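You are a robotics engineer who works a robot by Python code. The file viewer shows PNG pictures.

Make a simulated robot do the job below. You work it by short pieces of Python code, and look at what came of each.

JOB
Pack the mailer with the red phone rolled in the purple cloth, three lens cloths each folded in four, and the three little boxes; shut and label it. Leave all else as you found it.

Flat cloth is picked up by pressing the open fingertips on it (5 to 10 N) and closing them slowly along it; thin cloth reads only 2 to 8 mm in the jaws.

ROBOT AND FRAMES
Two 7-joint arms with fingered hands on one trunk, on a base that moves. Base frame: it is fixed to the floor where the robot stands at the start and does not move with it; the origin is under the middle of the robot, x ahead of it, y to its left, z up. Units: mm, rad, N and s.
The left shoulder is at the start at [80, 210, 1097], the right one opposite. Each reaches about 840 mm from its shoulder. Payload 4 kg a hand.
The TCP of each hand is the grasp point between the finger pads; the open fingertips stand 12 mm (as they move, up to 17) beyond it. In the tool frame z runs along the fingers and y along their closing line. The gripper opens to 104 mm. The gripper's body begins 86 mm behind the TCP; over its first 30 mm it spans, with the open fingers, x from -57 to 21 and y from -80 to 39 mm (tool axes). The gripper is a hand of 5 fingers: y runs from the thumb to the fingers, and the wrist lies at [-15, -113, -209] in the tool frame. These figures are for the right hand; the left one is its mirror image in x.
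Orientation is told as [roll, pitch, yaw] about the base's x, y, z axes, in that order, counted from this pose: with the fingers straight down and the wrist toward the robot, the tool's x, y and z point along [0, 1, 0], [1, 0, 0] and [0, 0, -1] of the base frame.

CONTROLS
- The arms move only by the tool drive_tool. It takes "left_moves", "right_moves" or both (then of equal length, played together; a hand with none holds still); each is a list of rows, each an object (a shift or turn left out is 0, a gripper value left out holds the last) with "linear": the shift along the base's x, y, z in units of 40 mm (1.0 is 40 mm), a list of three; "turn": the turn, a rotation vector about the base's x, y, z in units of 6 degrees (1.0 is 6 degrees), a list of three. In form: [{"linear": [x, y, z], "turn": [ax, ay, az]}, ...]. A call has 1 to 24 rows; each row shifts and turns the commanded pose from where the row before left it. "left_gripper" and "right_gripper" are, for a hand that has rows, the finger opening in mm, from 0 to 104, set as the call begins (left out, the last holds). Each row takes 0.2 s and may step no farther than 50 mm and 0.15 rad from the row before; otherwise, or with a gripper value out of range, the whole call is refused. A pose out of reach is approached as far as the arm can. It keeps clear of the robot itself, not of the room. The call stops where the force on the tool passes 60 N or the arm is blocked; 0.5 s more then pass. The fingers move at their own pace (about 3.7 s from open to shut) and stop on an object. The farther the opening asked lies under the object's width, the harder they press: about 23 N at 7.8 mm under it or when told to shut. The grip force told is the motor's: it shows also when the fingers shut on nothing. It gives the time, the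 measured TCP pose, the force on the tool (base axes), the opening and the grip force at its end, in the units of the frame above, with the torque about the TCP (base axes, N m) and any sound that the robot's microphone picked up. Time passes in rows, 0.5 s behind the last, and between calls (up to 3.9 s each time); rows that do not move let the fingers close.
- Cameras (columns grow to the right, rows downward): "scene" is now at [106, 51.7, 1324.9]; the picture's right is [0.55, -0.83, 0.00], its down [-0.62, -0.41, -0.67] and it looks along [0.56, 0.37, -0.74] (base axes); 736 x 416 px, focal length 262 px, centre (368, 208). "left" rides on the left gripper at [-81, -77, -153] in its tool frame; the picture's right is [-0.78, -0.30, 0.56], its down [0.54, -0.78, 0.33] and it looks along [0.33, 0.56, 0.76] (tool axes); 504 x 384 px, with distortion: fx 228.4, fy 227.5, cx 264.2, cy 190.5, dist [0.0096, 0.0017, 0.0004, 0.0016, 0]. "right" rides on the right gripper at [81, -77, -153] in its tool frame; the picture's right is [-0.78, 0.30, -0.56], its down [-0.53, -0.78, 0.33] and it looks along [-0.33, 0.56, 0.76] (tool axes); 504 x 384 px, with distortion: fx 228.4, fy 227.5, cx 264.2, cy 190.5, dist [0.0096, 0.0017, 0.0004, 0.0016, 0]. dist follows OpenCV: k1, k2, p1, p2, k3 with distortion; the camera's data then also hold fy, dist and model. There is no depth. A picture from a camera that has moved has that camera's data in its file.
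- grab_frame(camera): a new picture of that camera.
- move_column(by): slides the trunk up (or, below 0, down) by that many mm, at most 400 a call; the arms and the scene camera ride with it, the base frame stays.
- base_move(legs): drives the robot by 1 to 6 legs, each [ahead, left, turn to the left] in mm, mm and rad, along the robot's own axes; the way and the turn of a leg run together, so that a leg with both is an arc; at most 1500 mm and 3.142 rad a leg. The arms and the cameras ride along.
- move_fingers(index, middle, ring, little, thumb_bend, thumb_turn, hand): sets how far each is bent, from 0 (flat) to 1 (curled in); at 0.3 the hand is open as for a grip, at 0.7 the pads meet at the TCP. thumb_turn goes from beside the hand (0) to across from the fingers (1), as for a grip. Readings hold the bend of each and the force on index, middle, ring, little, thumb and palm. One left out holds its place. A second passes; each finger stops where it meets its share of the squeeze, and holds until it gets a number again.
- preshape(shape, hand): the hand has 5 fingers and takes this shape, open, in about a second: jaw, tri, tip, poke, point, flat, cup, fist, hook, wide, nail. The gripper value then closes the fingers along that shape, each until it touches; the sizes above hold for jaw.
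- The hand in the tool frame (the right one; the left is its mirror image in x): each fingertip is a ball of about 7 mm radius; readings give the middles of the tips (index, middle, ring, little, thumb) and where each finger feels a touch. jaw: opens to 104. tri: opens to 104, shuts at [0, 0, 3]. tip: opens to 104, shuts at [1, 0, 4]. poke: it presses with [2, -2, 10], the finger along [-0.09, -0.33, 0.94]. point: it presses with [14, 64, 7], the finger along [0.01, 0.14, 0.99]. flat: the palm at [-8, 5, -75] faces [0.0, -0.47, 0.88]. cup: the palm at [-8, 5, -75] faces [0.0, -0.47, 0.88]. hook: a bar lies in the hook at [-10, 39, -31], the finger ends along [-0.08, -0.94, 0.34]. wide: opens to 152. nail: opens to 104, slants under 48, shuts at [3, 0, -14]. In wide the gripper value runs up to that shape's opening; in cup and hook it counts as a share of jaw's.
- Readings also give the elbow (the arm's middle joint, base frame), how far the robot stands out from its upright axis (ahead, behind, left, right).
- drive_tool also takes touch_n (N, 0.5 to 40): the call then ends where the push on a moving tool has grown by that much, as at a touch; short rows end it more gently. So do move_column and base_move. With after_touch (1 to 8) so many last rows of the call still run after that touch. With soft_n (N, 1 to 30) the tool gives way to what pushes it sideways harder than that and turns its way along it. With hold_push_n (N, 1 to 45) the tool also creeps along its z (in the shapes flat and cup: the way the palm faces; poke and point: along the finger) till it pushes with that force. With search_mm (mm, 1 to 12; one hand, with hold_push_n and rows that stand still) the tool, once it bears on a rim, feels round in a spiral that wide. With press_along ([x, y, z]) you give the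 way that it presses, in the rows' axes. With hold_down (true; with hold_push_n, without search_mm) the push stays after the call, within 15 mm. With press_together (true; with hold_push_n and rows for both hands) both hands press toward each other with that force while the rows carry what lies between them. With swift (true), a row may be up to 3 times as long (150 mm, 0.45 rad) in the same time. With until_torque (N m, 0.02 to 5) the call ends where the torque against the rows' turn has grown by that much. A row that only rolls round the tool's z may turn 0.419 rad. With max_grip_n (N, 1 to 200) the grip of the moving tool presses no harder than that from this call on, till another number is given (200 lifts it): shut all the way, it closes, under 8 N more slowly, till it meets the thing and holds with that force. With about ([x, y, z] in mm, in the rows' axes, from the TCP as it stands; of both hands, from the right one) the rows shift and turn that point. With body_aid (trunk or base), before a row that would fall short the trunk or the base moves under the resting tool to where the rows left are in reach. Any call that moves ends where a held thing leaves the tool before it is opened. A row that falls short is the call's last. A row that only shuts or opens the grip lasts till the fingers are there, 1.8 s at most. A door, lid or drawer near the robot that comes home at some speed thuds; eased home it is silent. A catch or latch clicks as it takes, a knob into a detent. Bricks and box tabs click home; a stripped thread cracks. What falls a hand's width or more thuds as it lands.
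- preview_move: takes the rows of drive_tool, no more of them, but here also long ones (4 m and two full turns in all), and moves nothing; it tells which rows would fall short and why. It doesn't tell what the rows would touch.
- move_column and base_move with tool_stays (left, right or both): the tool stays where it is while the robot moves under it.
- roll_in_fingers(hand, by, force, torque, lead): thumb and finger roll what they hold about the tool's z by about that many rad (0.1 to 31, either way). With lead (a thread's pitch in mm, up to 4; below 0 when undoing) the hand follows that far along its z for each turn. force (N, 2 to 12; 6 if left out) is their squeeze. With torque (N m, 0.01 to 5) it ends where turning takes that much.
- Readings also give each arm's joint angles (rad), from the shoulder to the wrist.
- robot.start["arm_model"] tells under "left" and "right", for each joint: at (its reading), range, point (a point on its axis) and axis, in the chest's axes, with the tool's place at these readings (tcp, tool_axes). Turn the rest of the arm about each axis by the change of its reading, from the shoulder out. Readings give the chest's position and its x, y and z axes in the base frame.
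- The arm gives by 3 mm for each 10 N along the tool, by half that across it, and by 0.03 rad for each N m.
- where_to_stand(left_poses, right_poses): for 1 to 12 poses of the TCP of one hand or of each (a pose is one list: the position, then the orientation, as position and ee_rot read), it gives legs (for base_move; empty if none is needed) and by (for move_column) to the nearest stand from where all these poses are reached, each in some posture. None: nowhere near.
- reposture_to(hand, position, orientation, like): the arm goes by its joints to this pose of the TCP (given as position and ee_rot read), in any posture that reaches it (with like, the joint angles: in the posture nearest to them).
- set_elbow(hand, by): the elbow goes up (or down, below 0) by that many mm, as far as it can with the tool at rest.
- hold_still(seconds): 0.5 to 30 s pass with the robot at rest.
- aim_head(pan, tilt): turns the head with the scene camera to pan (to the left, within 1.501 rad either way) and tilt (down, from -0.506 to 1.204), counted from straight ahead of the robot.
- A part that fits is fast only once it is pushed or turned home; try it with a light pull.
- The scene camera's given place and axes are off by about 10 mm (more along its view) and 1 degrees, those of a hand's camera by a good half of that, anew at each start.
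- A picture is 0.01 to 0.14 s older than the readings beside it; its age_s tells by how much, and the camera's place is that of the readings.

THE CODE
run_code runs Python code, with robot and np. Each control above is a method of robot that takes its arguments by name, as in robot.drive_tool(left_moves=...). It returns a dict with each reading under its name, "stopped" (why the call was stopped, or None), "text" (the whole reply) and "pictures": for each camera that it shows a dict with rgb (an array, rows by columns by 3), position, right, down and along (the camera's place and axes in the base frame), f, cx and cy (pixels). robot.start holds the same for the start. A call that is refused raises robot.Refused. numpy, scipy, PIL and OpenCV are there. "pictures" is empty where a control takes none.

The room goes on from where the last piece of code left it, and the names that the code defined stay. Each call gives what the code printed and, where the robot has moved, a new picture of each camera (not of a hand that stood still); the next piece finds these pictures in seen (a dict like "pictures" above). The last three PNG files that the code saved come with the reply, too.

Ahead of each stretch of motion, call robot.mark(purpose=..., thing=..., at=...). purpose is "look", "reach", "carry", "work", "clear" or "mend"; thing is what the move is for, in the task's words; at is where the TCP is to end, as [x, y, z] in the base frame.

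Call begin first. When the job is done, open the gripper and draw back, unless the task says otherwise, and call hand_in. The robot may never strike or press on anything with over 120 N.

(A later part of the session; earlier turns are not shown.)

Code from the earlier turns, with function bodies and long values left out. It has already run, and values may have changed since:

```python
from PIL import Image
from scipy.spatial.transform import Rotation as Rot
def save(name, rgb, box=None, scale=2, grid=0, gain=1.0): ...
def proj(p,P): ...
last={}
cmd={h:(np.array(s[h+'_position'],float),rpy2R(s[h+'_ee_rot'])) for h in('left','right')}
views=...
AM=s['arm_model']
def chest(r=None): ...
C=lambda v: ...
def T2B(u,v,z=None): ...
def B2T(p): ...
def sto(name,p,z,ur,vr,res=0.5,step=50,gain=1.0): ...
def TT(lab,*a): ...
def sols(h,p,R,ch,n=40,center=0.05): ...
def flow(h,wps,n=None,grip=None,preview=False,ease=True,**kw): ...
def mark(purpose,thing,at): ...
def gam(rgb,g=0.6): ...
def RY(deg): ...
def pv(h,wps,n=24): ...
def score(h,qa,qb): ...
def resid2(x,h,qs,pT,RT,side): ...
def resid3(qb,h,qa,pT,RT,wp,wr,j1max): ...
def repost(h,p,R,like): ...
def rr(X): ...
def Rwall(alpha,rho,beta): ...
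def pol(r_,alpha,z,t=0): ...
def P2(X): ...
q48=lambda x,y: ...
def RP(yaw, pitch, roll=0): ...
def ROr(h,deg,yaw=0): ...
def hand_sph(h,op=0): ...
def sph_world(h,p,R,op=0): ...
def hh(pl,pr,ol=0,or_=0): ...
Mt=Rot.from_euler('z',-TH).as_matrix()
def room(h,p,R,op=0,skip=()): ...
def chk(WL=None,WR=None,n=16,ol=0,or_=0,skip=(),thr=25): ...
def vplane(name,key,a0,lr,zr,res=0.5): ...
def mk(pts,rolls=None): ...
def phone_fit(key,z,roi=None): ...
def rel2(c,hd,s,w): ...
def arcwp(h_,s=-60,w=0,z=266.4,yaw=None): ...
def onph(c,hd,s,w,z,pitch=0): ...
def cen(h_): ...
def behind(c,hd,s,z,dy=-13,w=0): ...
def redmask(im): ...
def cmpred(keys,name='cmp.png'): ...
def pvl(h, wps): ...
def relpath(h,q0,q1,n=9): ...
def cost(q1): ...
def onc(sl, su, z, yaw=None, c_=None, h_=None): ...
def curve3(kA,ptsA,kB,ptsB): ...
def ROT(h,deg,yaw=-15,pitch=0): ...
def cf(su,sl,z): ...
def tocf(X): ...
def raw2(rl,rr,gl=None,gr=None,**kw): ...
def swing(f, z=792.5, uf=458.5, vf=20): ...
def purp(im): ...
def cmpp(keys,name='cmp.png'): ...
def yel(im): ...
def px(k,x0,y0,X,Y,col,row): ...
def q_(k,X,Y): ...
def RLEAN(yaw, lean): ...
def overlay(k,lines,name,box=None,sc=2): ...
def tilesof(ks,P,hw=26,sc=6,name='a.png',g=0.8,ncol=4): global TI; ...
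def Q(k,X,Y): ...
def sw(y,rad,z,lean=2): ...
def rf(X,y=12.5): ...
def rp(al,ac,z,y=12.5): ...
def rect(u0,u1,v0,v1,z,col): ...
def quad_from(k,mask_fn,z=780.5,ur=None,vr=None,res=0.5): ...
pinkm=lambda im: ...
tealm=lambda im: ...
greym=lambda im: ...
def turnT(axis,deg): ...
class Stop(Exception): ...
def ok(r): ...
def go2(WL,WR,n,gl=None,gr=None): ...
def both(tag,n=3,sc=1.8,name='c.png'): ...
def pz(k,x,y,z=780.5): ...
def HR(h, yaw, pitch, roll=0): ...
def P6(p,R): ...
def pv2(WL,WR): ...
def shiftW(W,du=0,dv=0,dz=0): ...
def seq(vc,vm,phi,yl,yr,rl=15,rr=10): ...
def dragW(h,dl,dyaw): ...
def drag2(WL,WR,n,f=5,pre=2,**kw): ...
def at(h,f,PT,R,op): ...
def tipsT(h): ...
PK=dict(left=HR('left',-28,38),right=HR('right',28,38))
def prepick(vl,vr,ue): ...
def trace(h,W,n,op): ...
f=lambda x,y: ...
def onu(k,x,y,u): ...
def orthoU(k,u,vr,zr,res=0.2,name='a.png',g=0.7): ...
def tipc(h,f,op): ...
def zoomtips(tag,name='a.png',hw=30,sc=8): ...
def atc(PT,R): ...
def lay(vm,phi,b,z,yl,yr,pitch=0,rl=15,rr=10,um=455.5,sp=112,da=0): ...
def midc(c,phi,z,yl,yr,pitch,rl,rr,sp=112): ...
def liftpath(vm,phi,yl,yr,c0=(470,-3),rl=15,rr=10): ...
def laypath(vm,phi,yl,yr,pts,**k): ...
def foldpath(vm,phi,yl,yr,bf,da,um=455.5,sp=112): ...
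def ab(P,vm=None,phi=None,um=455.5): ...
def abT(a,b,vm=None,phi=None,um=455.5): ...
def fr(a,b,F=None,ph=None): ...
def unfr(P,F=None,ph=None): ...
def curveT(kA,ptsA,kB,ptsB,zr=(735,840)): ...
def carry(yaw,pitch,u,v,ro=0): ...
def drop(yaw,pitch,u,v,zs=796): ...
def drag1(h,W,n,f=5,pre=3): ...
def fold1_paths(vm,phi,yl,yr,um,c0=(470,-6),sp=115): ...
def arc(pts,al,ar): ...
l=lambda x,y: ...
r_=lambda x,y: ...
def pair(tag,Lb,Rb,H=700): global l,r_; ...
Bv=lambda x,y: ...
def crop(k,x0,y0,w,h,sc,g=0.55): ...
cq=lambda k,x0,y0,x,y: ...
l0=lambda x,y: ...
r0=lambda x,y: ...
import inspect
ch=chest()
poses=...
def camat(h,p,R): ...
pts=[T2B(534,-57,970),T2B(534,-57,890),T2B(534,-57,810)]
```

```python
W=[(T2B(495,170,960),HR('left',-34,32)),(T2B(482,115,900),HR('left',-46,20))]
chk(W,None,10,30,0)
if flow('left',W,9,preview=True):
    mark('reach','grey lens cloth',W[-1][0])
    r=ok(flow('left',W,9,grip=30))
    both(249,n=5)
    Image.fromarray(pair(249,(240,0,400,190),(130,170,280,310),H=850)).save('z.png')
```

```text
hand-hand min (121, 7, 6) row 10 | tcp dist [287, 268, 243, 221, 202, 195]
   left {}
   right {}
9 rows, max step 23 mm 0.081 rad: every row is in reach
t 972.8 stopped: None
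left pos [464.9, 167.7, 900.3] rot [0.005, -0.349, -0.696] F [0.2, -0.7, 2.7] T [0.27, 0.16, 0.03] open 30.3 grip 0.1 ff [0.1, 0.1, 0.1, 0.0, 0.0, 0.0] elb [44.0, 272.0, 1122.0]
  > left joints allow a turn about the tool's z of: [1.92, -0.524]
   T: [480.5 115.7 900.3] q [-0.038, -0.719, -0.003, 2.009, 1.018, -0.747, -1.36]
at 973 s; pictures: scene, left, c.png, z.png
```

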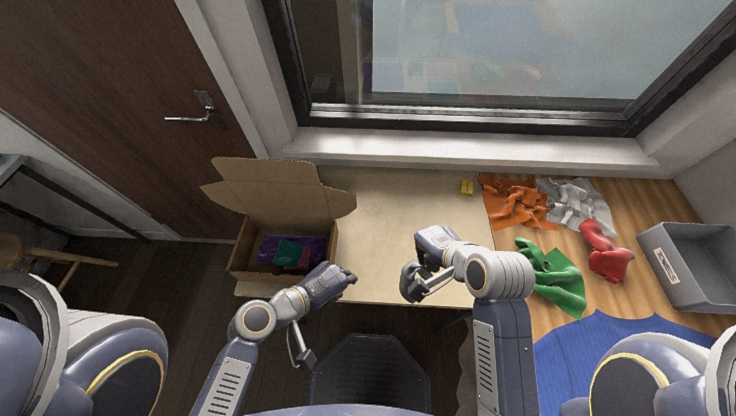

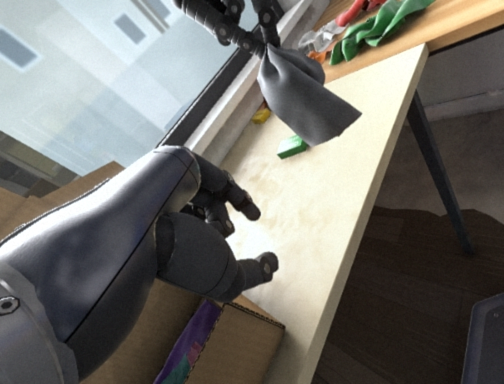

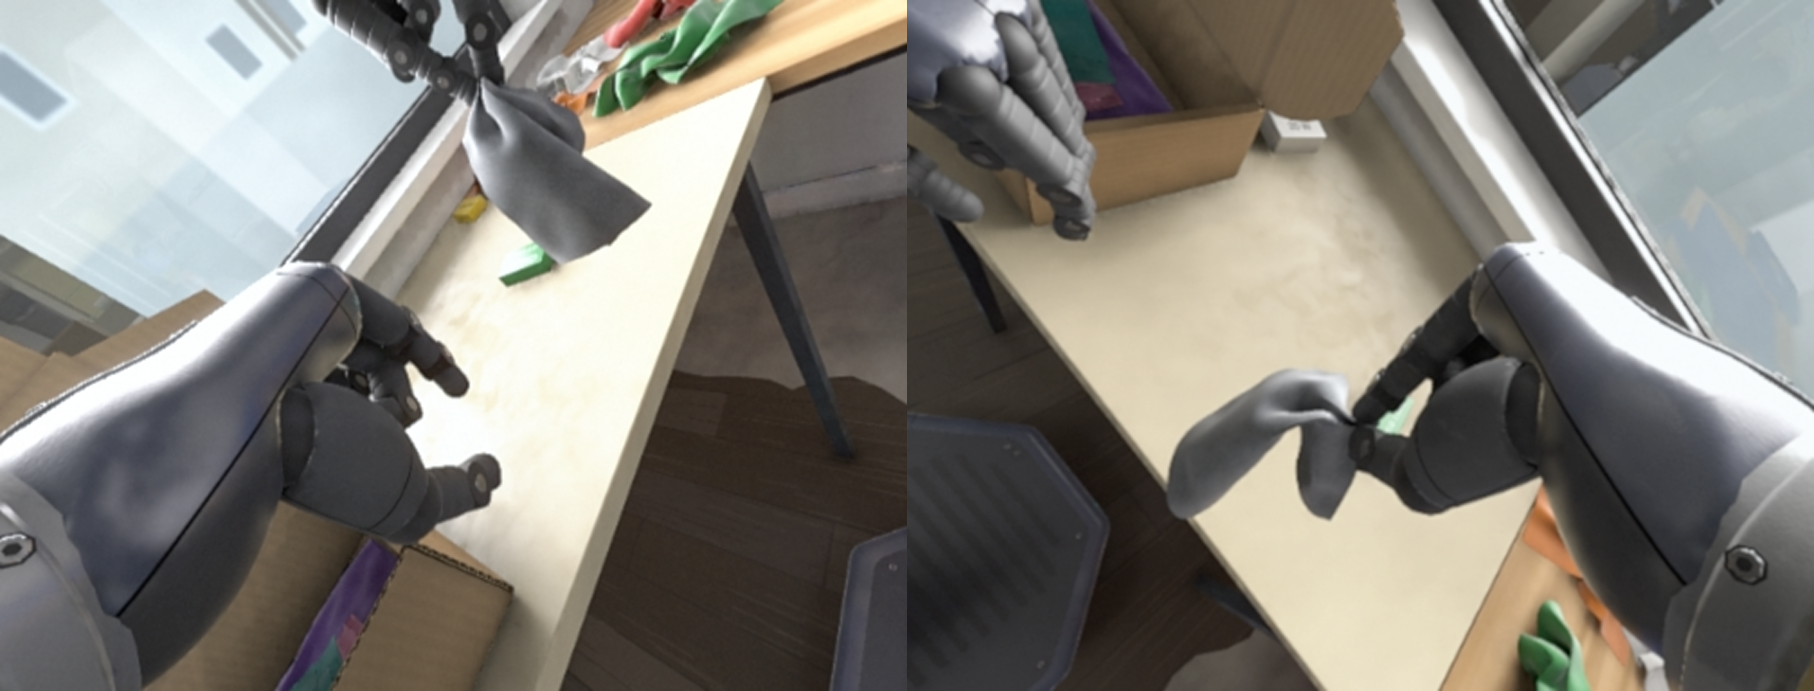

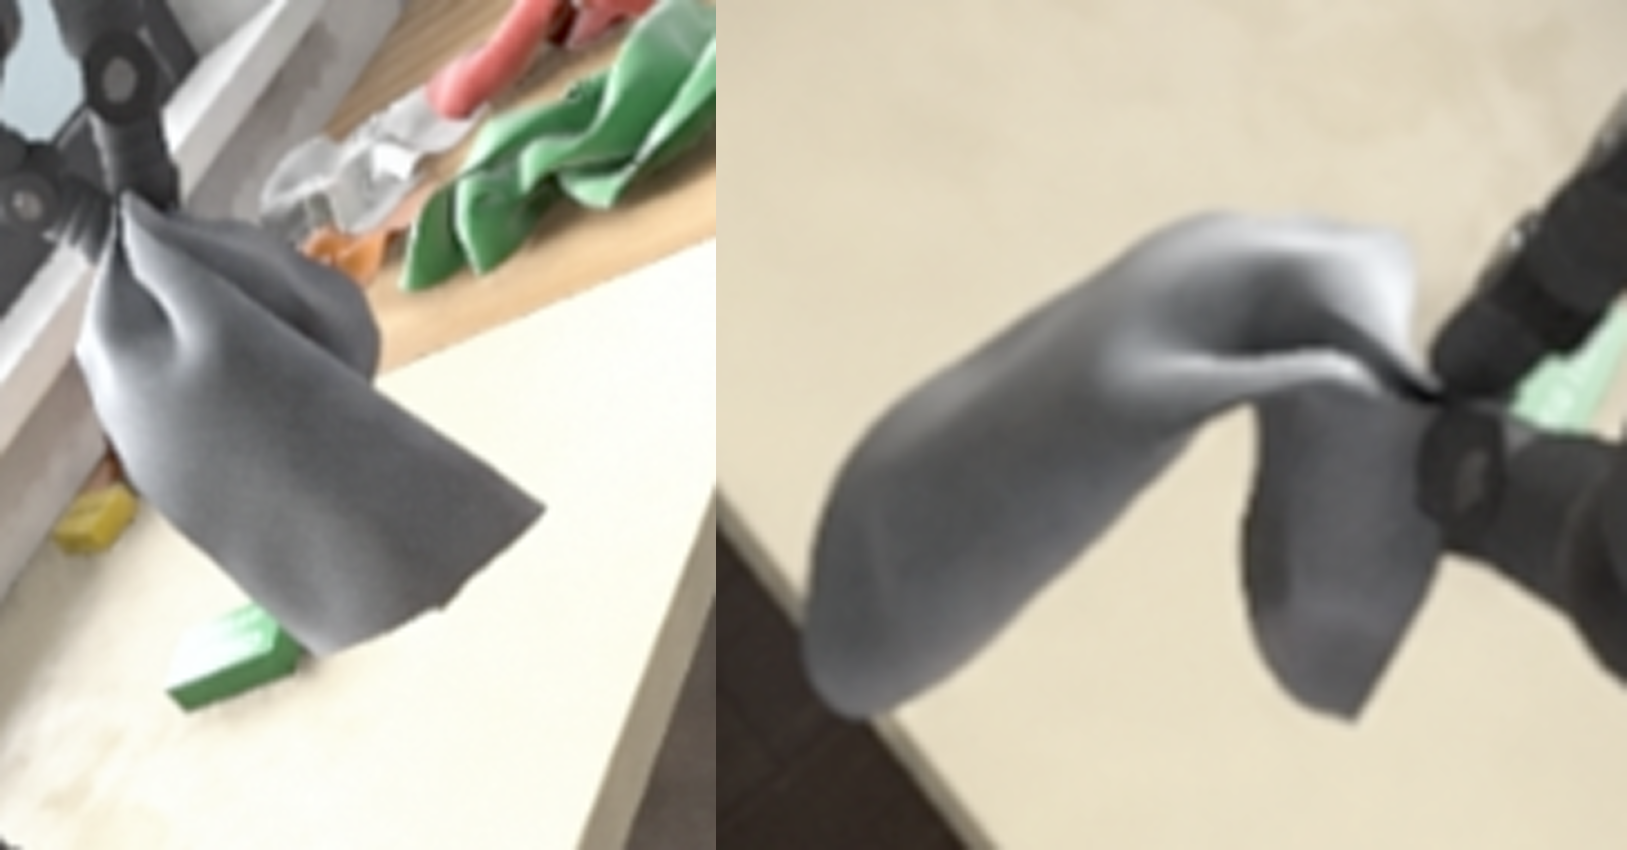

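```python
save('a.png',gam(views['S249'][1]['rgb'],0.7),box=(385,245,455,315),scale=11)
print(tipsT('right'))
def epi(src,x,y,dst,zs):
    return [(z,pz(src,x,y,z).round().tolist(),proj(C(dst),T2B(*pz(src,x,y,z))).round(1).tolist()) for z in zs]
for nm,(x,y) in {'c1':(545,510),'c2':(443,608),'c3':(320,653),'A':(78,350),'D':(378,350)}.items():
    print(nm)
    for e in epi('L249',*l(x,y),'R249',(960,940,920,900,880,860,840)): 
        u,v=e[2][0]; print('   ',e[0],e[1],'R px in z.png',round((u-130+.5)*850/140+716),round((v-170+.5)*850/140), 'S',proj(C('S249'),T2B(*e[1])).round().tolist())
```

```text
(array([529. , -55.8, 973.9]), array([520.3, -65.4, 973.3]))
c1
    960 [384.0, 71.0, 960.0] R px in z.png -1276 148 S [[361.0, 330.0]]
    940 [401.0, 44.0, 940.0] R px in z.png -367 378 S [[374.0, 323.0]]
    920 [419.0, 17.0, 920.0] R px in z.png 152 516 S [[387.0, 316.0]]
    900 [436.0, -9.0, 900.0] R px in z.png 496 610 S [[398.0, 311.0]]
    880 [454.0, -36.0, 880.0] R px in z.png 741 678 S [[408.0, 305.0]]
    860 [471.0, -63.0, 860.0] R px in z.png 926 729 S [[418.0, 301.0]]
    840 [489.0, -89.0, 840.0] R px in z.png 1071 770 S [[426.0, 296.0]]
c2
    960 [390.0, 81.0, 960.0] R px in z.png -1211 -35 S [[356.0, 326.0]]
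    940 [410.0, 59.0, 940.0] R px in z.png -336 186 S [[368.0, 318.0]]
    920 [429.0, 36.0, 920.0] R px in z.png 164 318 S [[378.0, 311.0]]
    900 [449.0, 13.0, 900.0] R px in z.png 495 407 S [[388.0, 304.0]]
    880 [469.0, -10.0, 880.0] R px in z.png 731 471 S [[397.0, 298.0]]
    860 [488.0, -33.0, 860.0] R px in z.png 910 519 S [[406.0, 293.0]]
    840 [508.0, -55.0, 840.0] R px in z.png 1049 557 S [[413.0, 288.0]]
c3
    960 [403.0, 85.0, 960.0] R px in z.png -886 -147 S [[355.0, 319.0]]
    940 [427.0, 63.0, 940.0] R px in z.png -98 55 S [[366.0, 309.0]]
    920 [451.0, 42.0, 920.0] R px in z.png 359 175 S [[376.0, 301.0]]
    900 [475.0, 20.0, 900.0] R px in z.png 663 255 S [[386.0, 293.0]]
    880 [499.0, -1.0, 880.0] R px in z.png 881 313 S [[394.0, 286.0]]
    860 [524.0, -23.0, 860.0] R px in z.png 1044 356 S [[402.0, 279.0]]
    840 [548.0, -44.0, 840.0] R px in z.png 1172 390 S [[409.0, 273.0]]
A
    960 [538.0, -34.0, 960.0] R px in z.png 1374 219 S [[411.0, 260.0]]
    940 [610.0, -97.0, 940.0] R px in z.png 1777 324 S [[434.0, 237.0]]
    920 [681.0, -160.0, 920.0] R px in z.png 2020 387 S [[454.0, 218.0]]
    900 [753.0, -224.0, 900.0] R px in z.png 2183 430 S [[472.0, 201.0]]
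    880 [825.0, -287.0, 880.0] R px in z.png 2299 460 S [[487.0, 186.0]]
    860 [897.0, -350.0, 860.0] R px in z.png 2387 483 S [[500.0, 174.0]]
    840 [968.0, -414.0, 840.0] R px in z.png 2455 501 S [[512.0, 162.0]]
D
    960 [422.0, 28.0, 960.0] R px in z.png 14 339 S [[383.0, 311.0]]
    940 [453.0, -13.0, 940.0] R px in z.png 670 516 S [[401.0, 299.0]]
    920 [483.0, -55.0, 920.0] R px in z.png 1064 624 S [[418.0, 289.0]]
    900 [514.0, -97.0, 900.0] R px in z.png 1329 698 S [[434.0, 280.0]]
    880 [545.0, -138.0, 880.0] R px in z.png 1520 750 S [[447.0, 271.0]]
    860 [576.0, -180.0, 860.0] R px in z.png 1664 790 S [[460.0, 263.0]]
    840 [607.0, -221.0, 840.0] R px in z.png 1776 822 S [[471.0, 256.0]]
at 973 s; pictures: a.png
```

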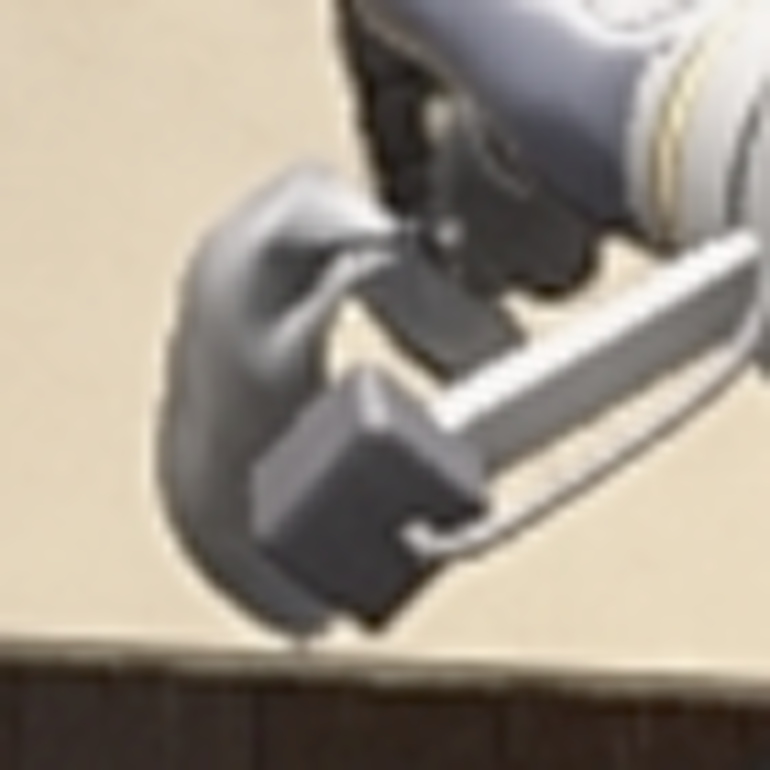

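```python
W=[(T2B(512,-15,945),HR('right',25,0)),(T2B(512,-5,912),HR('right',24,0)),(T2B(550,-18,858),HR('right',18,0)),(T2B(595,-38,815),HR('right',10,0)),(T2B(628,-55,801),HR('right',4,0))]
chk(None,W,20,30,0)
if flow('right',W,20,preview=True):
    mark('mend','grey lens cloth',W[-1][0])
    r=ok(flow('right',W,20))
    both(250,n=4)
    sto('o.png',C('L250'),784,(460,680),(-120,120),res=0.25,step=20)
```

```text
hand-hand min (18, 7, 25) row 15 | tcp dist [195, 171, 145, 128, 125, 139, 158, 180, 204, 229, 245]
   left {}
   right {'table': ((10, 0), 20)}
20 rows, max step 16 mm 0.037 rad: every row is in reach
t 977.3 stopped: None
right pos [628.9, 13.7, 801.3] rot [0.003, 0.0, 0.182] F [0.5, -0.4, 1.0] T [-0.17, 0.25, 0.19] open 0.0 grip 12.3 ff [0.0, 0.0, 0.0, 0.0, 0.1, 0.1] elb [236.0, -117.0, 1042.0]
  > right joints allow a turn about the tool's z of: [2.618, -3.491]
   T: [626.6 -55.4 801.3] q [0.497, -0.175, -0.703, 1.534, -0.237, -0.764, 0.209]
at 978 s; pictures: scene, right, c.png, o.png
```

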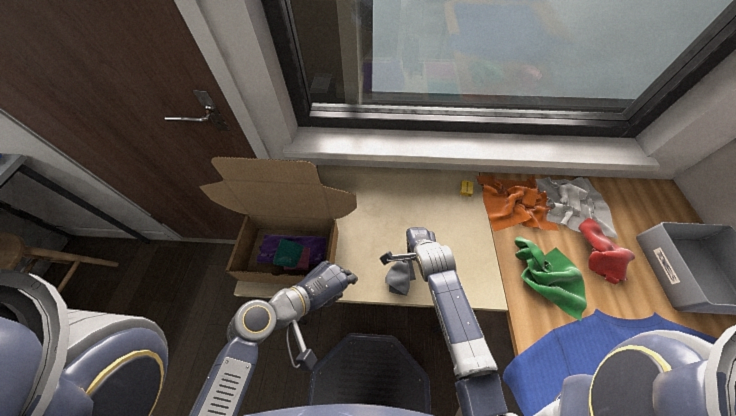

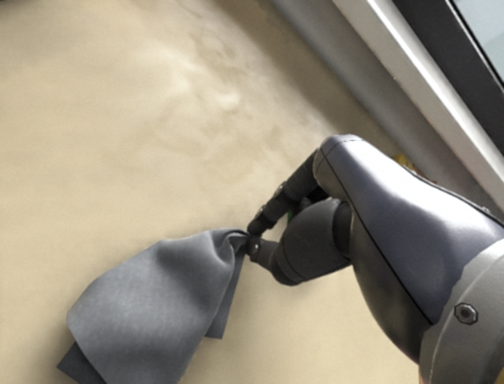

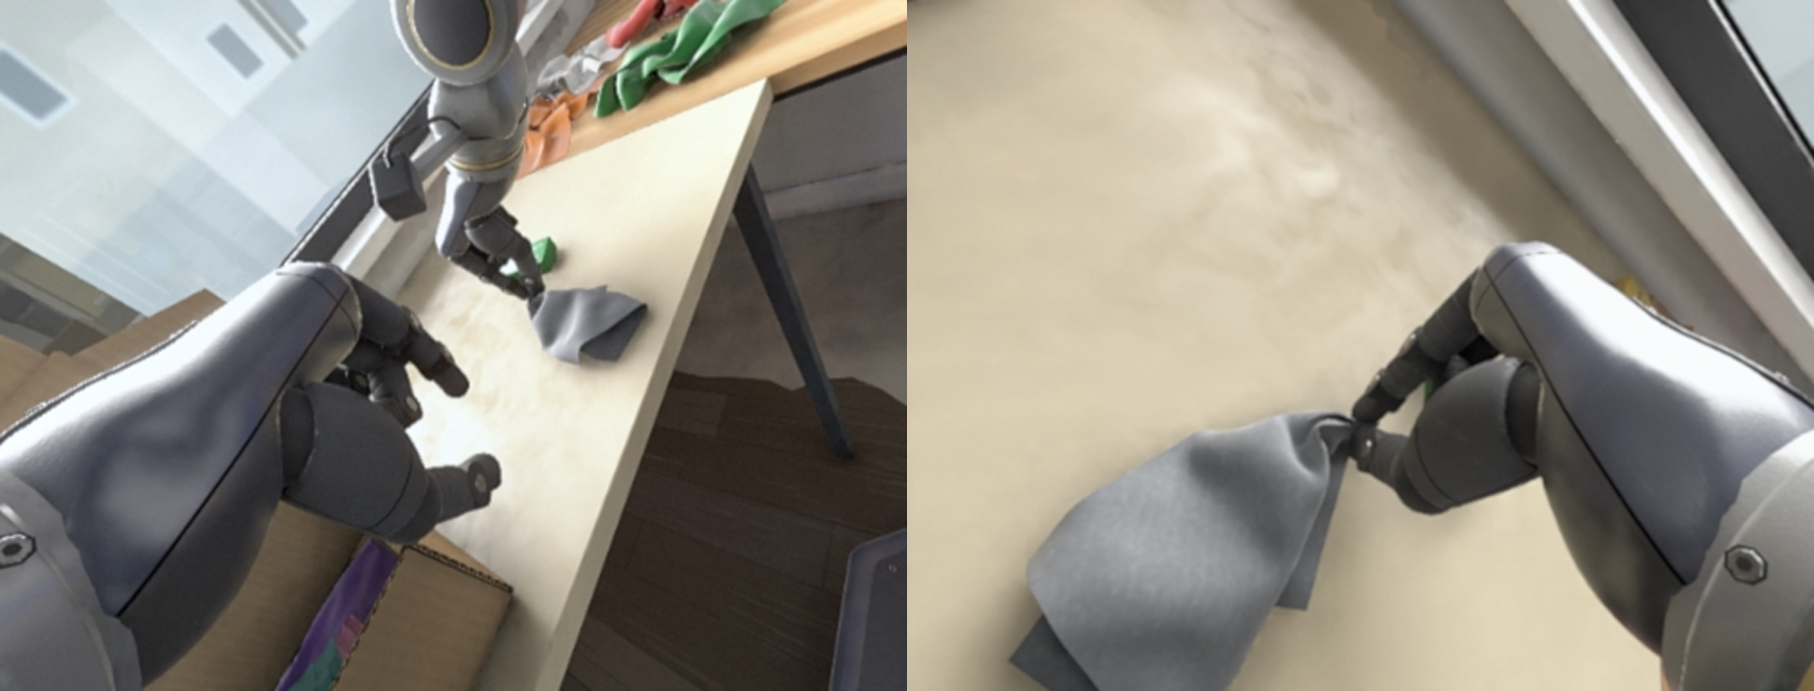

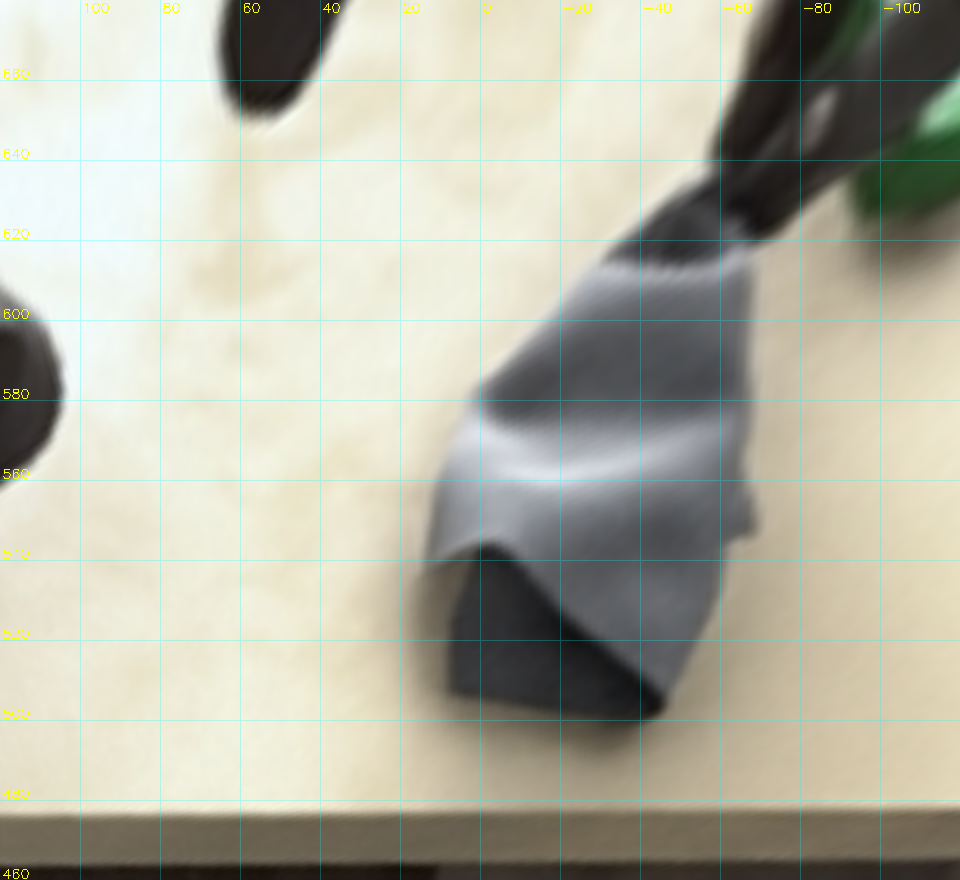

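```python
Image.fromarray(pair(250,(280,140,375,220),(40,205,270,384),H=720)).save('z.png')
sto('o.png',C('R250'),784,(480,660),(-100,60),res=0.2,step=20)
save('a.png',gam(views['S250'][1]['rgb'],0.7),box=(372,245,432,305),scale=12)
```

```text
at 978 s; pictures: z.png, o.png, a.png
```

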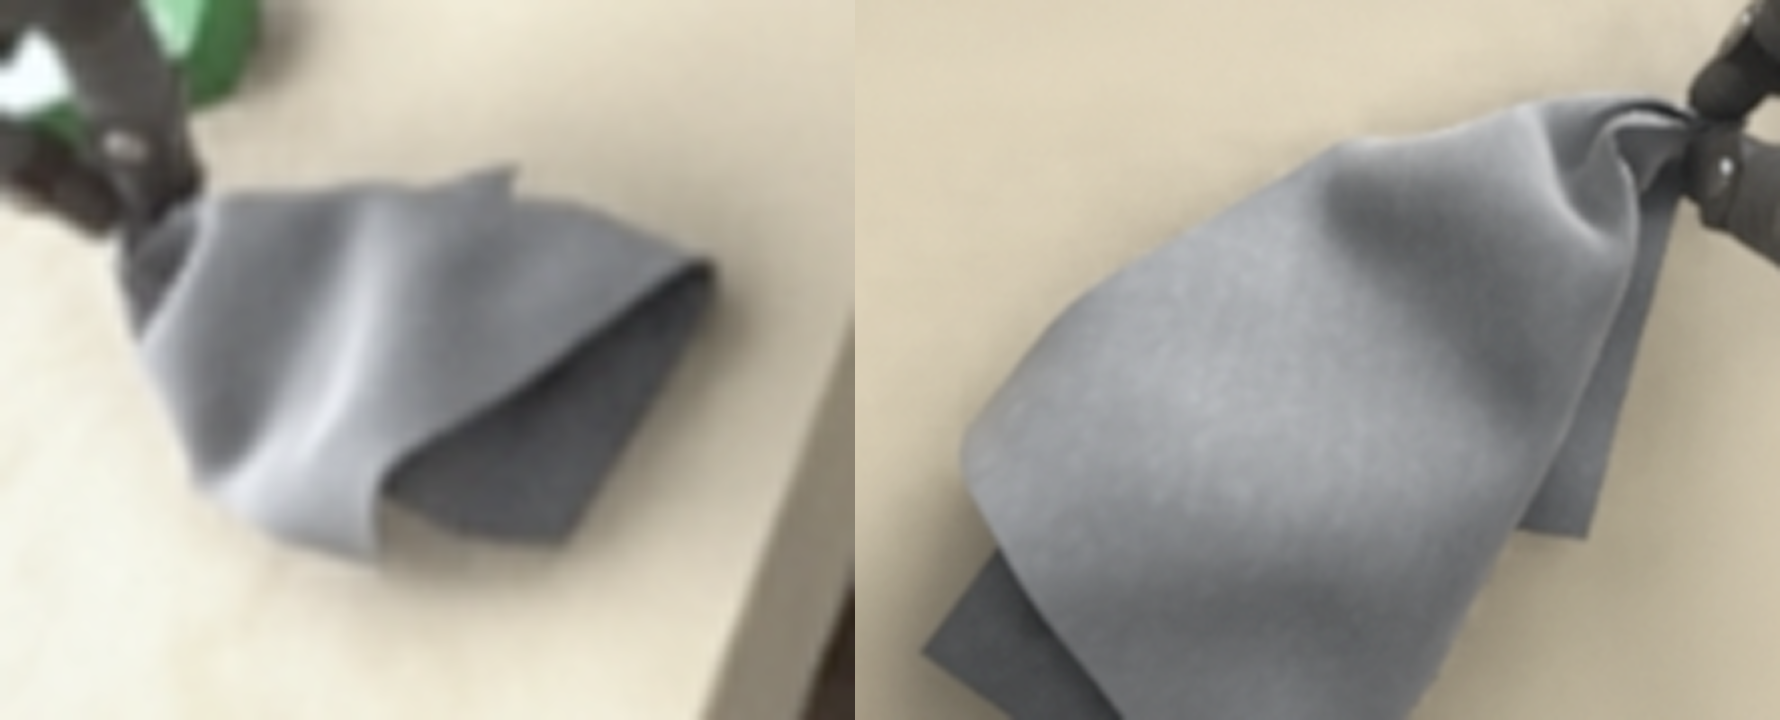

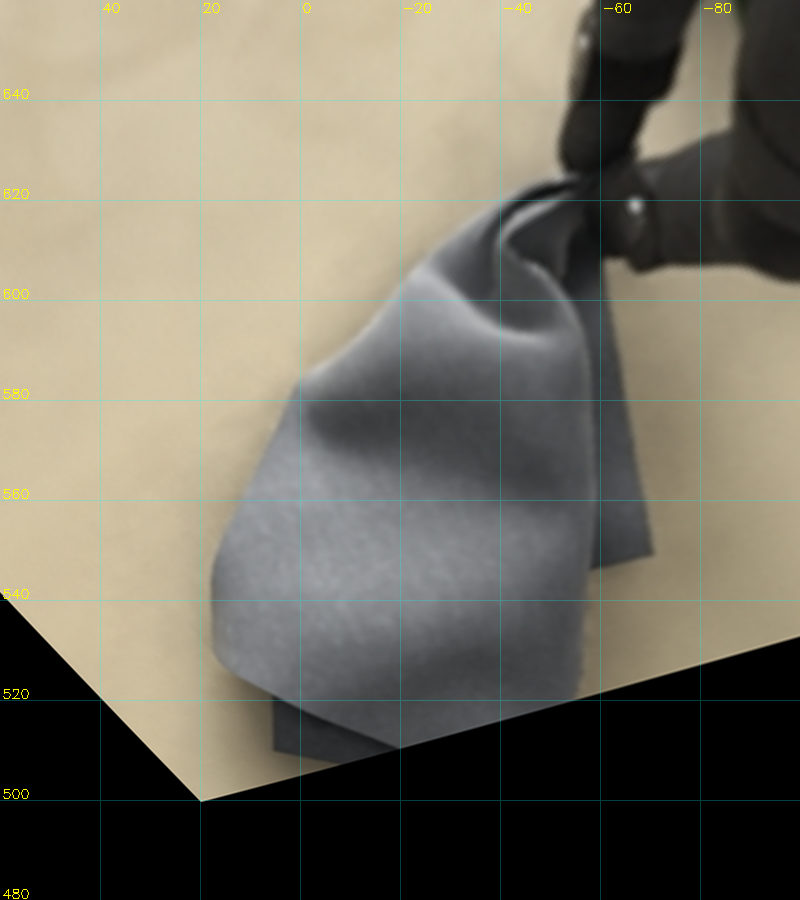

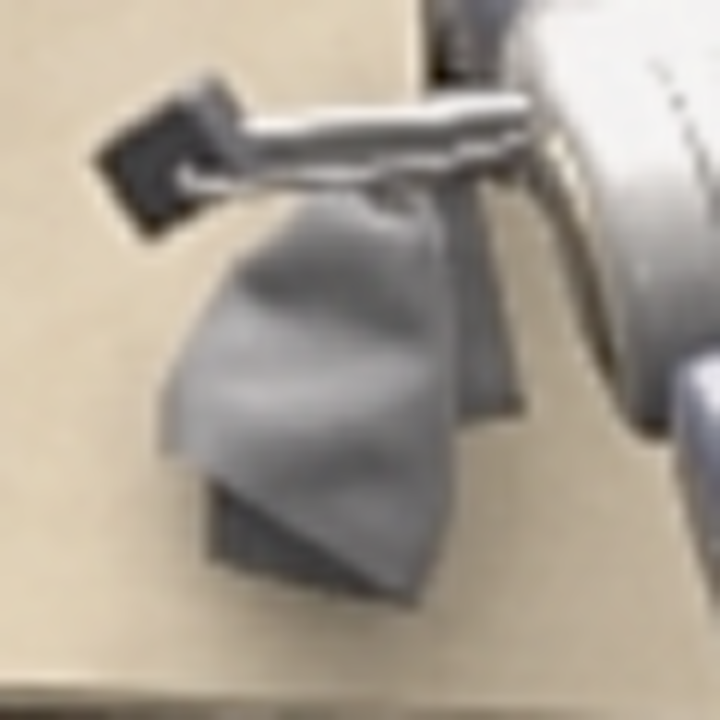

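```python
s_=lambda x,y:(372+(x+.5)/12-.5,245+(y+.5)/12-.5)
TT('C',('L250',*l(568,545)),('R250',*r_(922,652)),('S250',*s_(208,560)))
TT('D',('L250',*l(518,163)),('R250',*r_(1587,538)),('S250',*s_(525,412)))
TT('c1',('L250',*l(716,265)),('S250',*s_(420,603)))
TT('kink on AB',('L250',*l(198,485)),('R250',*r_(1340,143)))
TT('ridge on AB',('L250',*l(142,348)),('R250',*r_(1525,105)))
for nm,(x,y) in {'B':(376,562),'tent':(383,475),'mid':(530,385),'Cfar':(385,492)}.items():
    print(nm)
    for z in (782,790,798,806,814):
        P=pz('L250',*l(x,y),z); u,v=proj(C('R250'),T2B(*P))[0]; s=proj(C('S250'),T2B(*P))[0]
        print('   ',P,'R',round((u-40+.5)*720/179+855),round((v-205+.5)*720/179),'S',((s-[372,245]+.5)*12).round())
```

```text
C [509.6   5.1 780.2] [0.6, 0.4, 1.0]
D [549.4 -71.4 781.8] [0.9, 0.4, 1.1]
c1 [502.2 -44.6 783.9] [0.7, 0.7]
kink on AB [583.5   0.4 782.4] [0.1, 0.1]
ridge on AB [602.4 -21.7 793.2] [0.7, 0.7]
B
    [539.4  12.3 782. ] R 1064 375 S [183. 436.]
    [532.4  16.9 790. ] R 983 417 S [165. 454.]
    [525.5  21.4 798. ] R 882 469 S [146. 473.]
    [518.5  26.  806. ] R 756 534 S [127. 492.]
    [511.5  30.5 814. ] R 591 620 S [108. 511.]
tent
    [545.8  -4.3 782. ] R 1209 382 S [252. 414.]
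    [538.6   0.8 790. ] R 1141 421 S [232. 432.]
    [531.4   5.9 798. ] R 1060 469 S [213. 451.]
    [524.2  11.1 806. ] R 958 529 S [192. 471.]
    [517.1  16.2 814. ] R 829 605 S [171. 491.]
mid
    [526. -23. 782.] R 1231 585 S [329. 501.]
    [519.4 -17.3 790. ] R 1162 639 S [308. 518.]
    [512.9 -11.5 798. ] R 1077 706 S [286. 535.]
    [506.4  -5.8 806. ] R 970 790 S [264. 553.]
    [499.9  -0.  814. ] R 832 899 S [241. 571.]
Cfar
    [543.9  -1.  782. ] R 1178 385 S [238. 421.]
    [536.7   4.  790. ] R 1108 425 S [219. 439.]
    [529.6   9.  798. ] R 1023 474 S [200. 458.]
    [522.5  14.  806. ] R 916 536 S [179. 478.]
    [515.4  19.  814. ] R 779 615 S [159. 497.]
at 978 s; pictures: none, as the robot has not moved
```

```python
def ang(h,R):
    best=None
    from scipy.optimize import least_squares
    s=least_squares(lambda a:Rot.from_matrix(HR(h,*a)@R.T).as_rotvec(),[0,30,0]); return s.x.round(1)
print(ang('left',PK['left']),ang('right',PK['right']))
for yaw,pit,ro in ((-10,42,20),(-15,50,20),(-15,55,25),(-15,60,25),(-25,55,25),(-25,60,15),(-25,65,25)):
    R=HR('left',yaw,pit,ro); p,_=at('left','thumb',(535,8,792),R,30)
    A_,r__=sph_world('left',p,R,30); A_=A_@Mt.T
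    m=A_[:,0]>470
    print(yaw,pit,ro,{k:v for k,v in room('left',p,R,30,()).items() if v[0]<40},[(i,A_[i].round().tolist(),r__[i]) for i in np.argsort(A_[:,2]-r__)[:4]],hh((p,R),cmd['right'],30,0))
```

```text
[-28.  38.   0.] [28. 38.  0.]
-10 42 20 {'table': (4, 4)} [(np.int64(4), [535.0, 9.0, 793.0], np.float64(8.5)), (np.int64(5), [511.0, 17.0, 802.0], np.float64(11.0)), (np.int64(2), [572.0, 40.0, 813.0], np.float64(7.5)), (np.int64(1), [572.0, 23.0, 816.0], np.float64(7.5))] (30, 14, 25)
-15 50 20 {'table': (4, 4)} [(np.int64(4), [535.0, 9.0, 793.0], np.float64(8.5)), (np.int64(5), [510.0, 18.0, 799.0], np.float64(11.0)), (np.int64(24), [331.0, 101.0, 850.0], np.float64(52.0)), (np.int64(21), [475.0, 34.0, 825.0], np.float64(23.0))] (33, 7, 25)
-15 55 25 {'table': (4, 4)} [(np.int64(24), [326.0, 100.0, 829.0], np.float64(52.0)), (np.int64(4), [535.0, 9.0, 792.0], np.float64(8.5)), (np.int64(5), [509.0, 18.0, 797.0], np.float64(11.0)), (np.int64(23), [375.0, 90.0, 836.0], np.float64(42.0))] (38, 7, 25)
-15 60 25 {'table': (3, 5)} [(np.int64(24), [320.0, 92.0, 811.0], np.float64(52.0)), (np.int64(23), [369.0, 84.0, 821.0], np.float64(42.0)), (np.int64(5), [509.0, 17.0, 794.0], np.float64(11.0)), (np.int64(4), [535.0, 9.0, 792.0], np.float64(8.5))] (40, 7, 25)
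-25 55 25 {'table': (4, 4)} [(np.int64(24), [345.0, 135.0, 829.0], np.float64(52.0)), (np.int64(4), [535.0, 9.0, 792.0], np.float64(8.5)), (np.int64(5), [511.0, 22.0, 797.0], np.float64(11.0)), (np.int64(23), [392.0, 116.0, 836.0], np.float64(42.0))] (37, 7, 25)
-25 60 15 {'table': (4, 5)} [(np.int64(24), [337.0, 125.0, 815.0], np.float64(52.0)), (np.int64(5), [510.0, 21.0, 795.0], np.float64(11.0)), (np.int64(4), [535.0, 9.0, 793.0], np.float64(8.5)), (np.int64(23), [383.0, 107.0, 826.0], np.float64(42.0))] (34, 7, 25)
-25 65 25 {'table': (1, 5)} [(np.int64(24), [333.0, 121.0, 793.0], np.float64(52.0)), (np.int64(23), [380.0, 107.0, 807.0], np.float64(42.0)), (np.int64(5), [510.0, 20.0, 792.0], np.float64(11.0)), (np.int64(22), [414.0, 97.0, 818.0], np.float64(36.0))] (42, 7, 25)
at 978 s; pictures: none, as the robot has not moved
```

```python
Rb=HR('left',-15,52,18); op=30
W=[(T2B(478,70,860),HR('left',-32,36,8)),at('left','thumb',(485,16,806),Rb,op),at('left','thumb',(512,6,794),Rb,op)]
chk(W,None,14,op,0)
if flow('left',W,13,preview=True):
    mark('mend','grey lens cloth',W[-1][0])
    r=ok(flow('left',W,13)); print(tipsT('left'))
    both(251,n=4); Image.fromarray(pair(251,(215,170,345,300),(20,205,200,384),H=800)).save('z.png')
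```

```text
hand-hand min (36, 7, 25) row 4 | tcp dist [245, 232, 216, 202, 189, 172, 152, 123]
   left {'table': ((6, 4), 14)}
   right {'table': ((10, 0), 0)}
13 rows, max step 19 mm 0.084 rad: every row is in reach
t 981.9 stopped: None
left pos [519.1, 67.7, 813.0] rot [-0.485, -0.848, 0.223] F [0.9, -0.5, 0.1] T [-0.25, -0.09, -0.02] open 30.3 grip 0.0 ff [0.0, 0.0, 0.0, 0.1, 0.0, 0.1] elb [216.0, 345.0, 1042.0]
  > left joints allow a turn about the tool's z of: [1.92, -2.443]
   T: [523.4  10.3 813. ] q [-0.993, -0.169, -0.318, 0.953, 1.154, 1.222, -0.422]
(array([540.6,  10.7, 827.6]), array([510.7,   7.2, 794.3]))
at 982 s; pictures: scene, left, c.png, z.png
```

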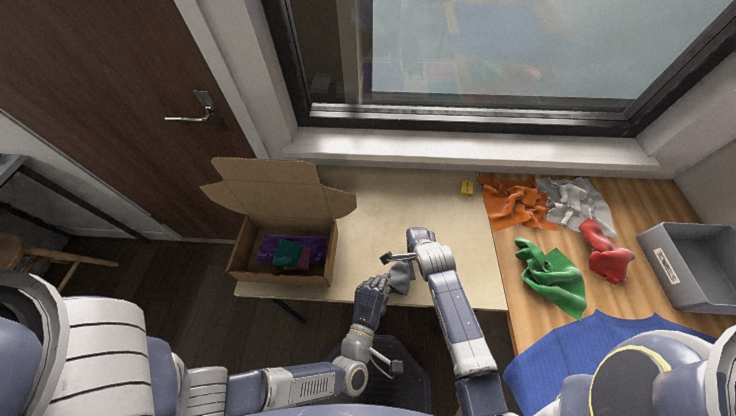

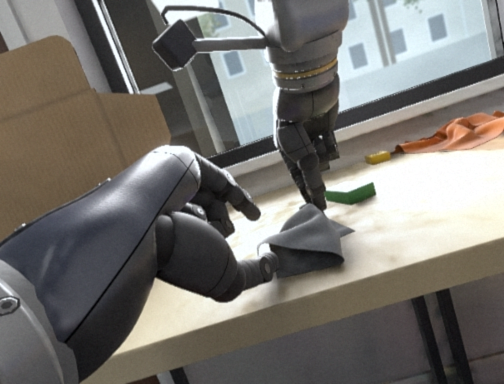

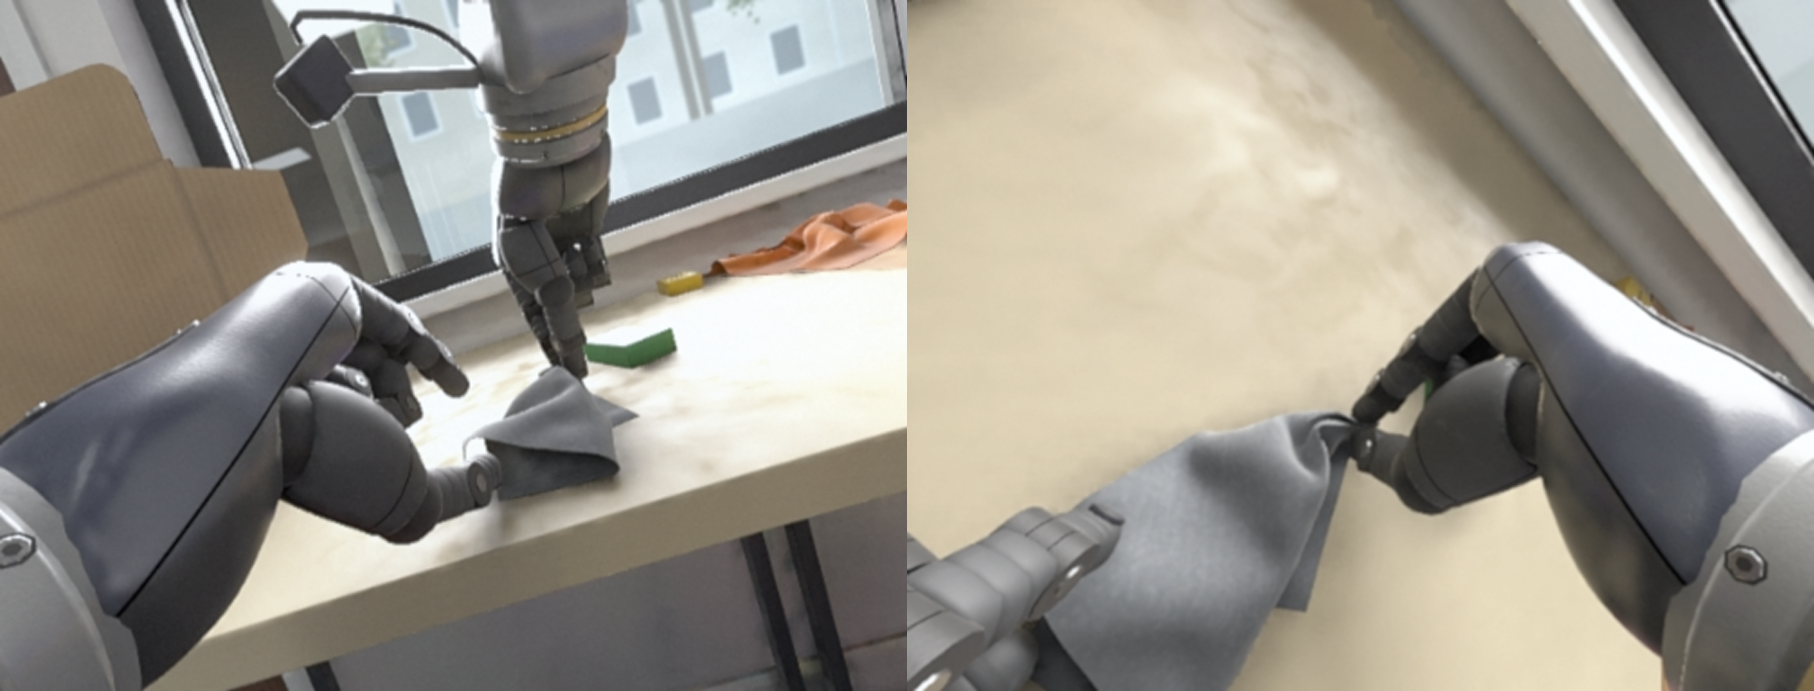

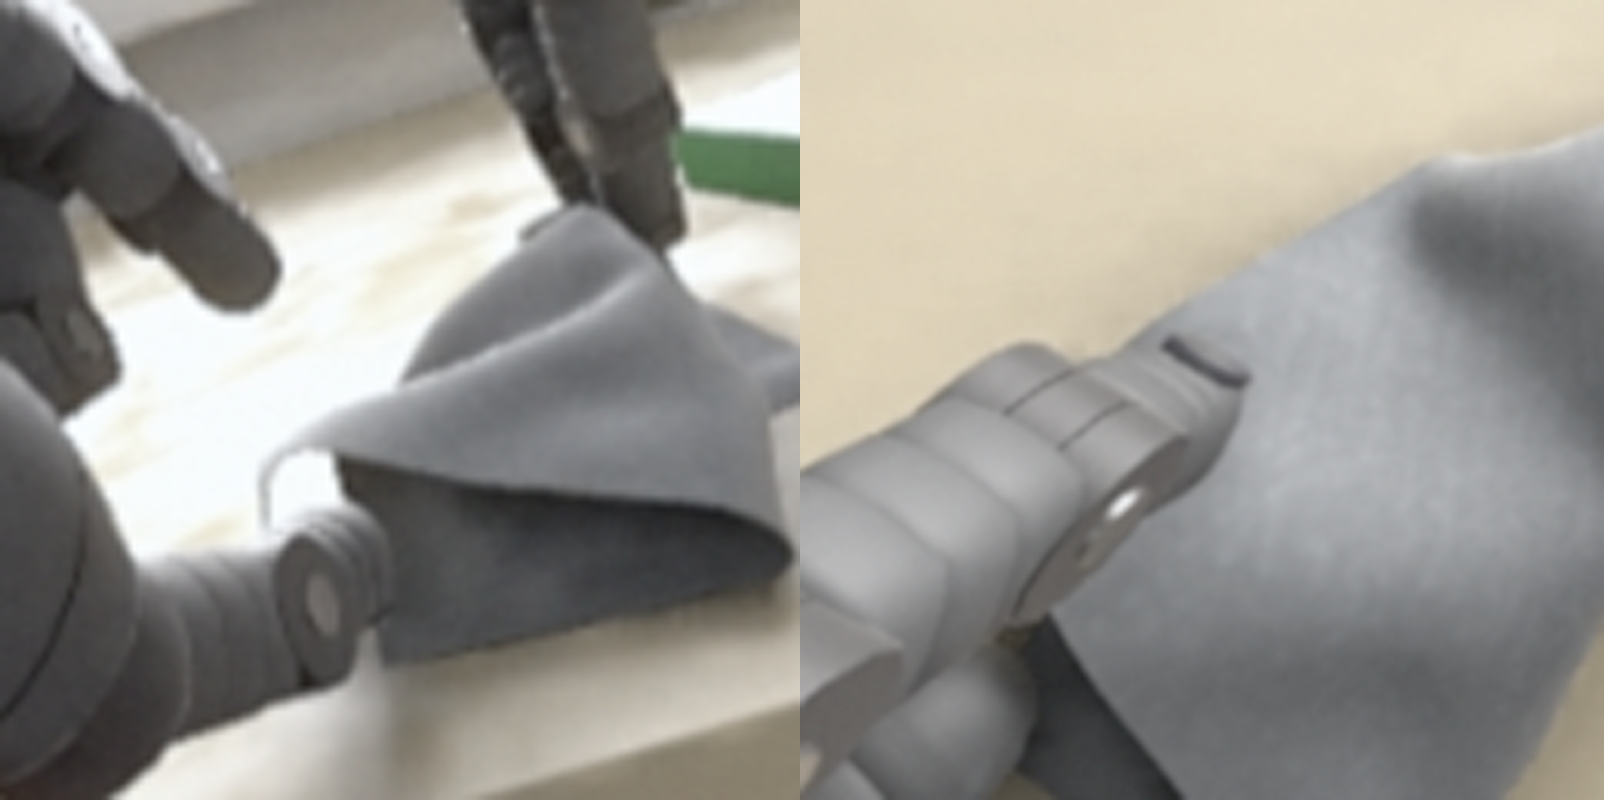

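```python
l0=lambda x,y:(280+(x+.5)/9-.5,140+(y+.5)/9-.5)
TT('B',('L250',*l0(376,562)),('L251',*l(268,532)),('S250',*s_(163,455)))
for x,y in ((263,490),(275,460),(310,447),(380,462),(460,483)):
    print((x,y),[onu('L251',*l(x,y),u).tolist() for u in (518,524,530)])
for x,y in ((376,520),(383,475),(430,445),(530,385)):
    print((x,y),[onu('L250',*l0(x,y),u).tolist() for u in (518,524,530)])
print('fold2',[onu('L251',*l(338,470),u).tolist() for u in (545,555,565)])
```

```text
B [530.9  18.2 792.4] [0.4, 1.1, 1.1]
(263, 490) [[518.0, 15.9, 803.4], [524.0, 16.8, 801.0], [530.0, 17.8, 798.7]]
(275, 460) [[518.0, 13.1, 806.7], [524.0, 14.0, 804.5], [530.0, 14.8, 802.3]]
(310, 447) [[518.0, 8.2, 807.0], [524.0, 8.9, 804.8], [530.0, 9.6, 802.6]]
(380, 462) [[518.0, 0.2, 802.2], [524.0, 0.7, 799.9], [530.0, 1.1, 797.5]]
(460, 483) [[518.0, -8.8, 796.2], [524.0, -8.6, 793.7], [530.0, -8.5, 791.1]]
(376, 520) [[518.0, 21.5, 810.3], [524.0, 17.4, 803.5], [530.0, 13.4, 796.8]]
(383, 475) [[518.0, 15.5, 812.9], [524.0, 11.2, 806.3], [530.0, 7.0, 799.6]]
(430, 445) [[518.0, 5.8, 806.6], [524.0, 1.2, 799.7], [530.0, -3.4, 792.8]]
(530, 385) [[518.0, -16.0, 791.8], [524.0, -21.3, 784.4], [530.0, -26.6, 777.0]]
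fold2 [[545.0, 8.6, 792.4], [555.0, 9.6, 788.5], [565.0, 10.7, 784.6]]
at 982 s; pictures: none, as the robot has not moved
```

```python
W=[at('left','thumb',P,Rb,op) for P in [(522,7.5,792),(532,8,792),(535,11.5,793)]]
r=ok(flow('left',W,6)); print(tipsT('left'))
both(252,n=3); Image.fromarray(pair(252,(215,170,345,300),(20,205,200,384),H=800)).save('z.png')
```

```text
t 984.0 stopped: None
left pos [540.5, 74.8, 812.1] rot [-0.485, -0.846, 0.223] F [1.6, -0.1, 0.1] T [-0.12, -0.2, -0.09] open 30.3 grip 0.1 ff [0.0, 0.0, 0.1, 0.0, 0.0, 0.0] elb [214.0, 342.0, 1042.0]
  > left joints allow a turn about the tool's z of: [1.745, -2.443]
   T: [545.4  15.  812.1] q [-0.969, -0.164, -0.241, 0.949, 1.082, 1.148, -0.387]
(array([562.7,  15.4, 826.7]), array([532.7,  11.9, 793.5]))
at 984 s; pictures: scene, left, c.png, z.png
```

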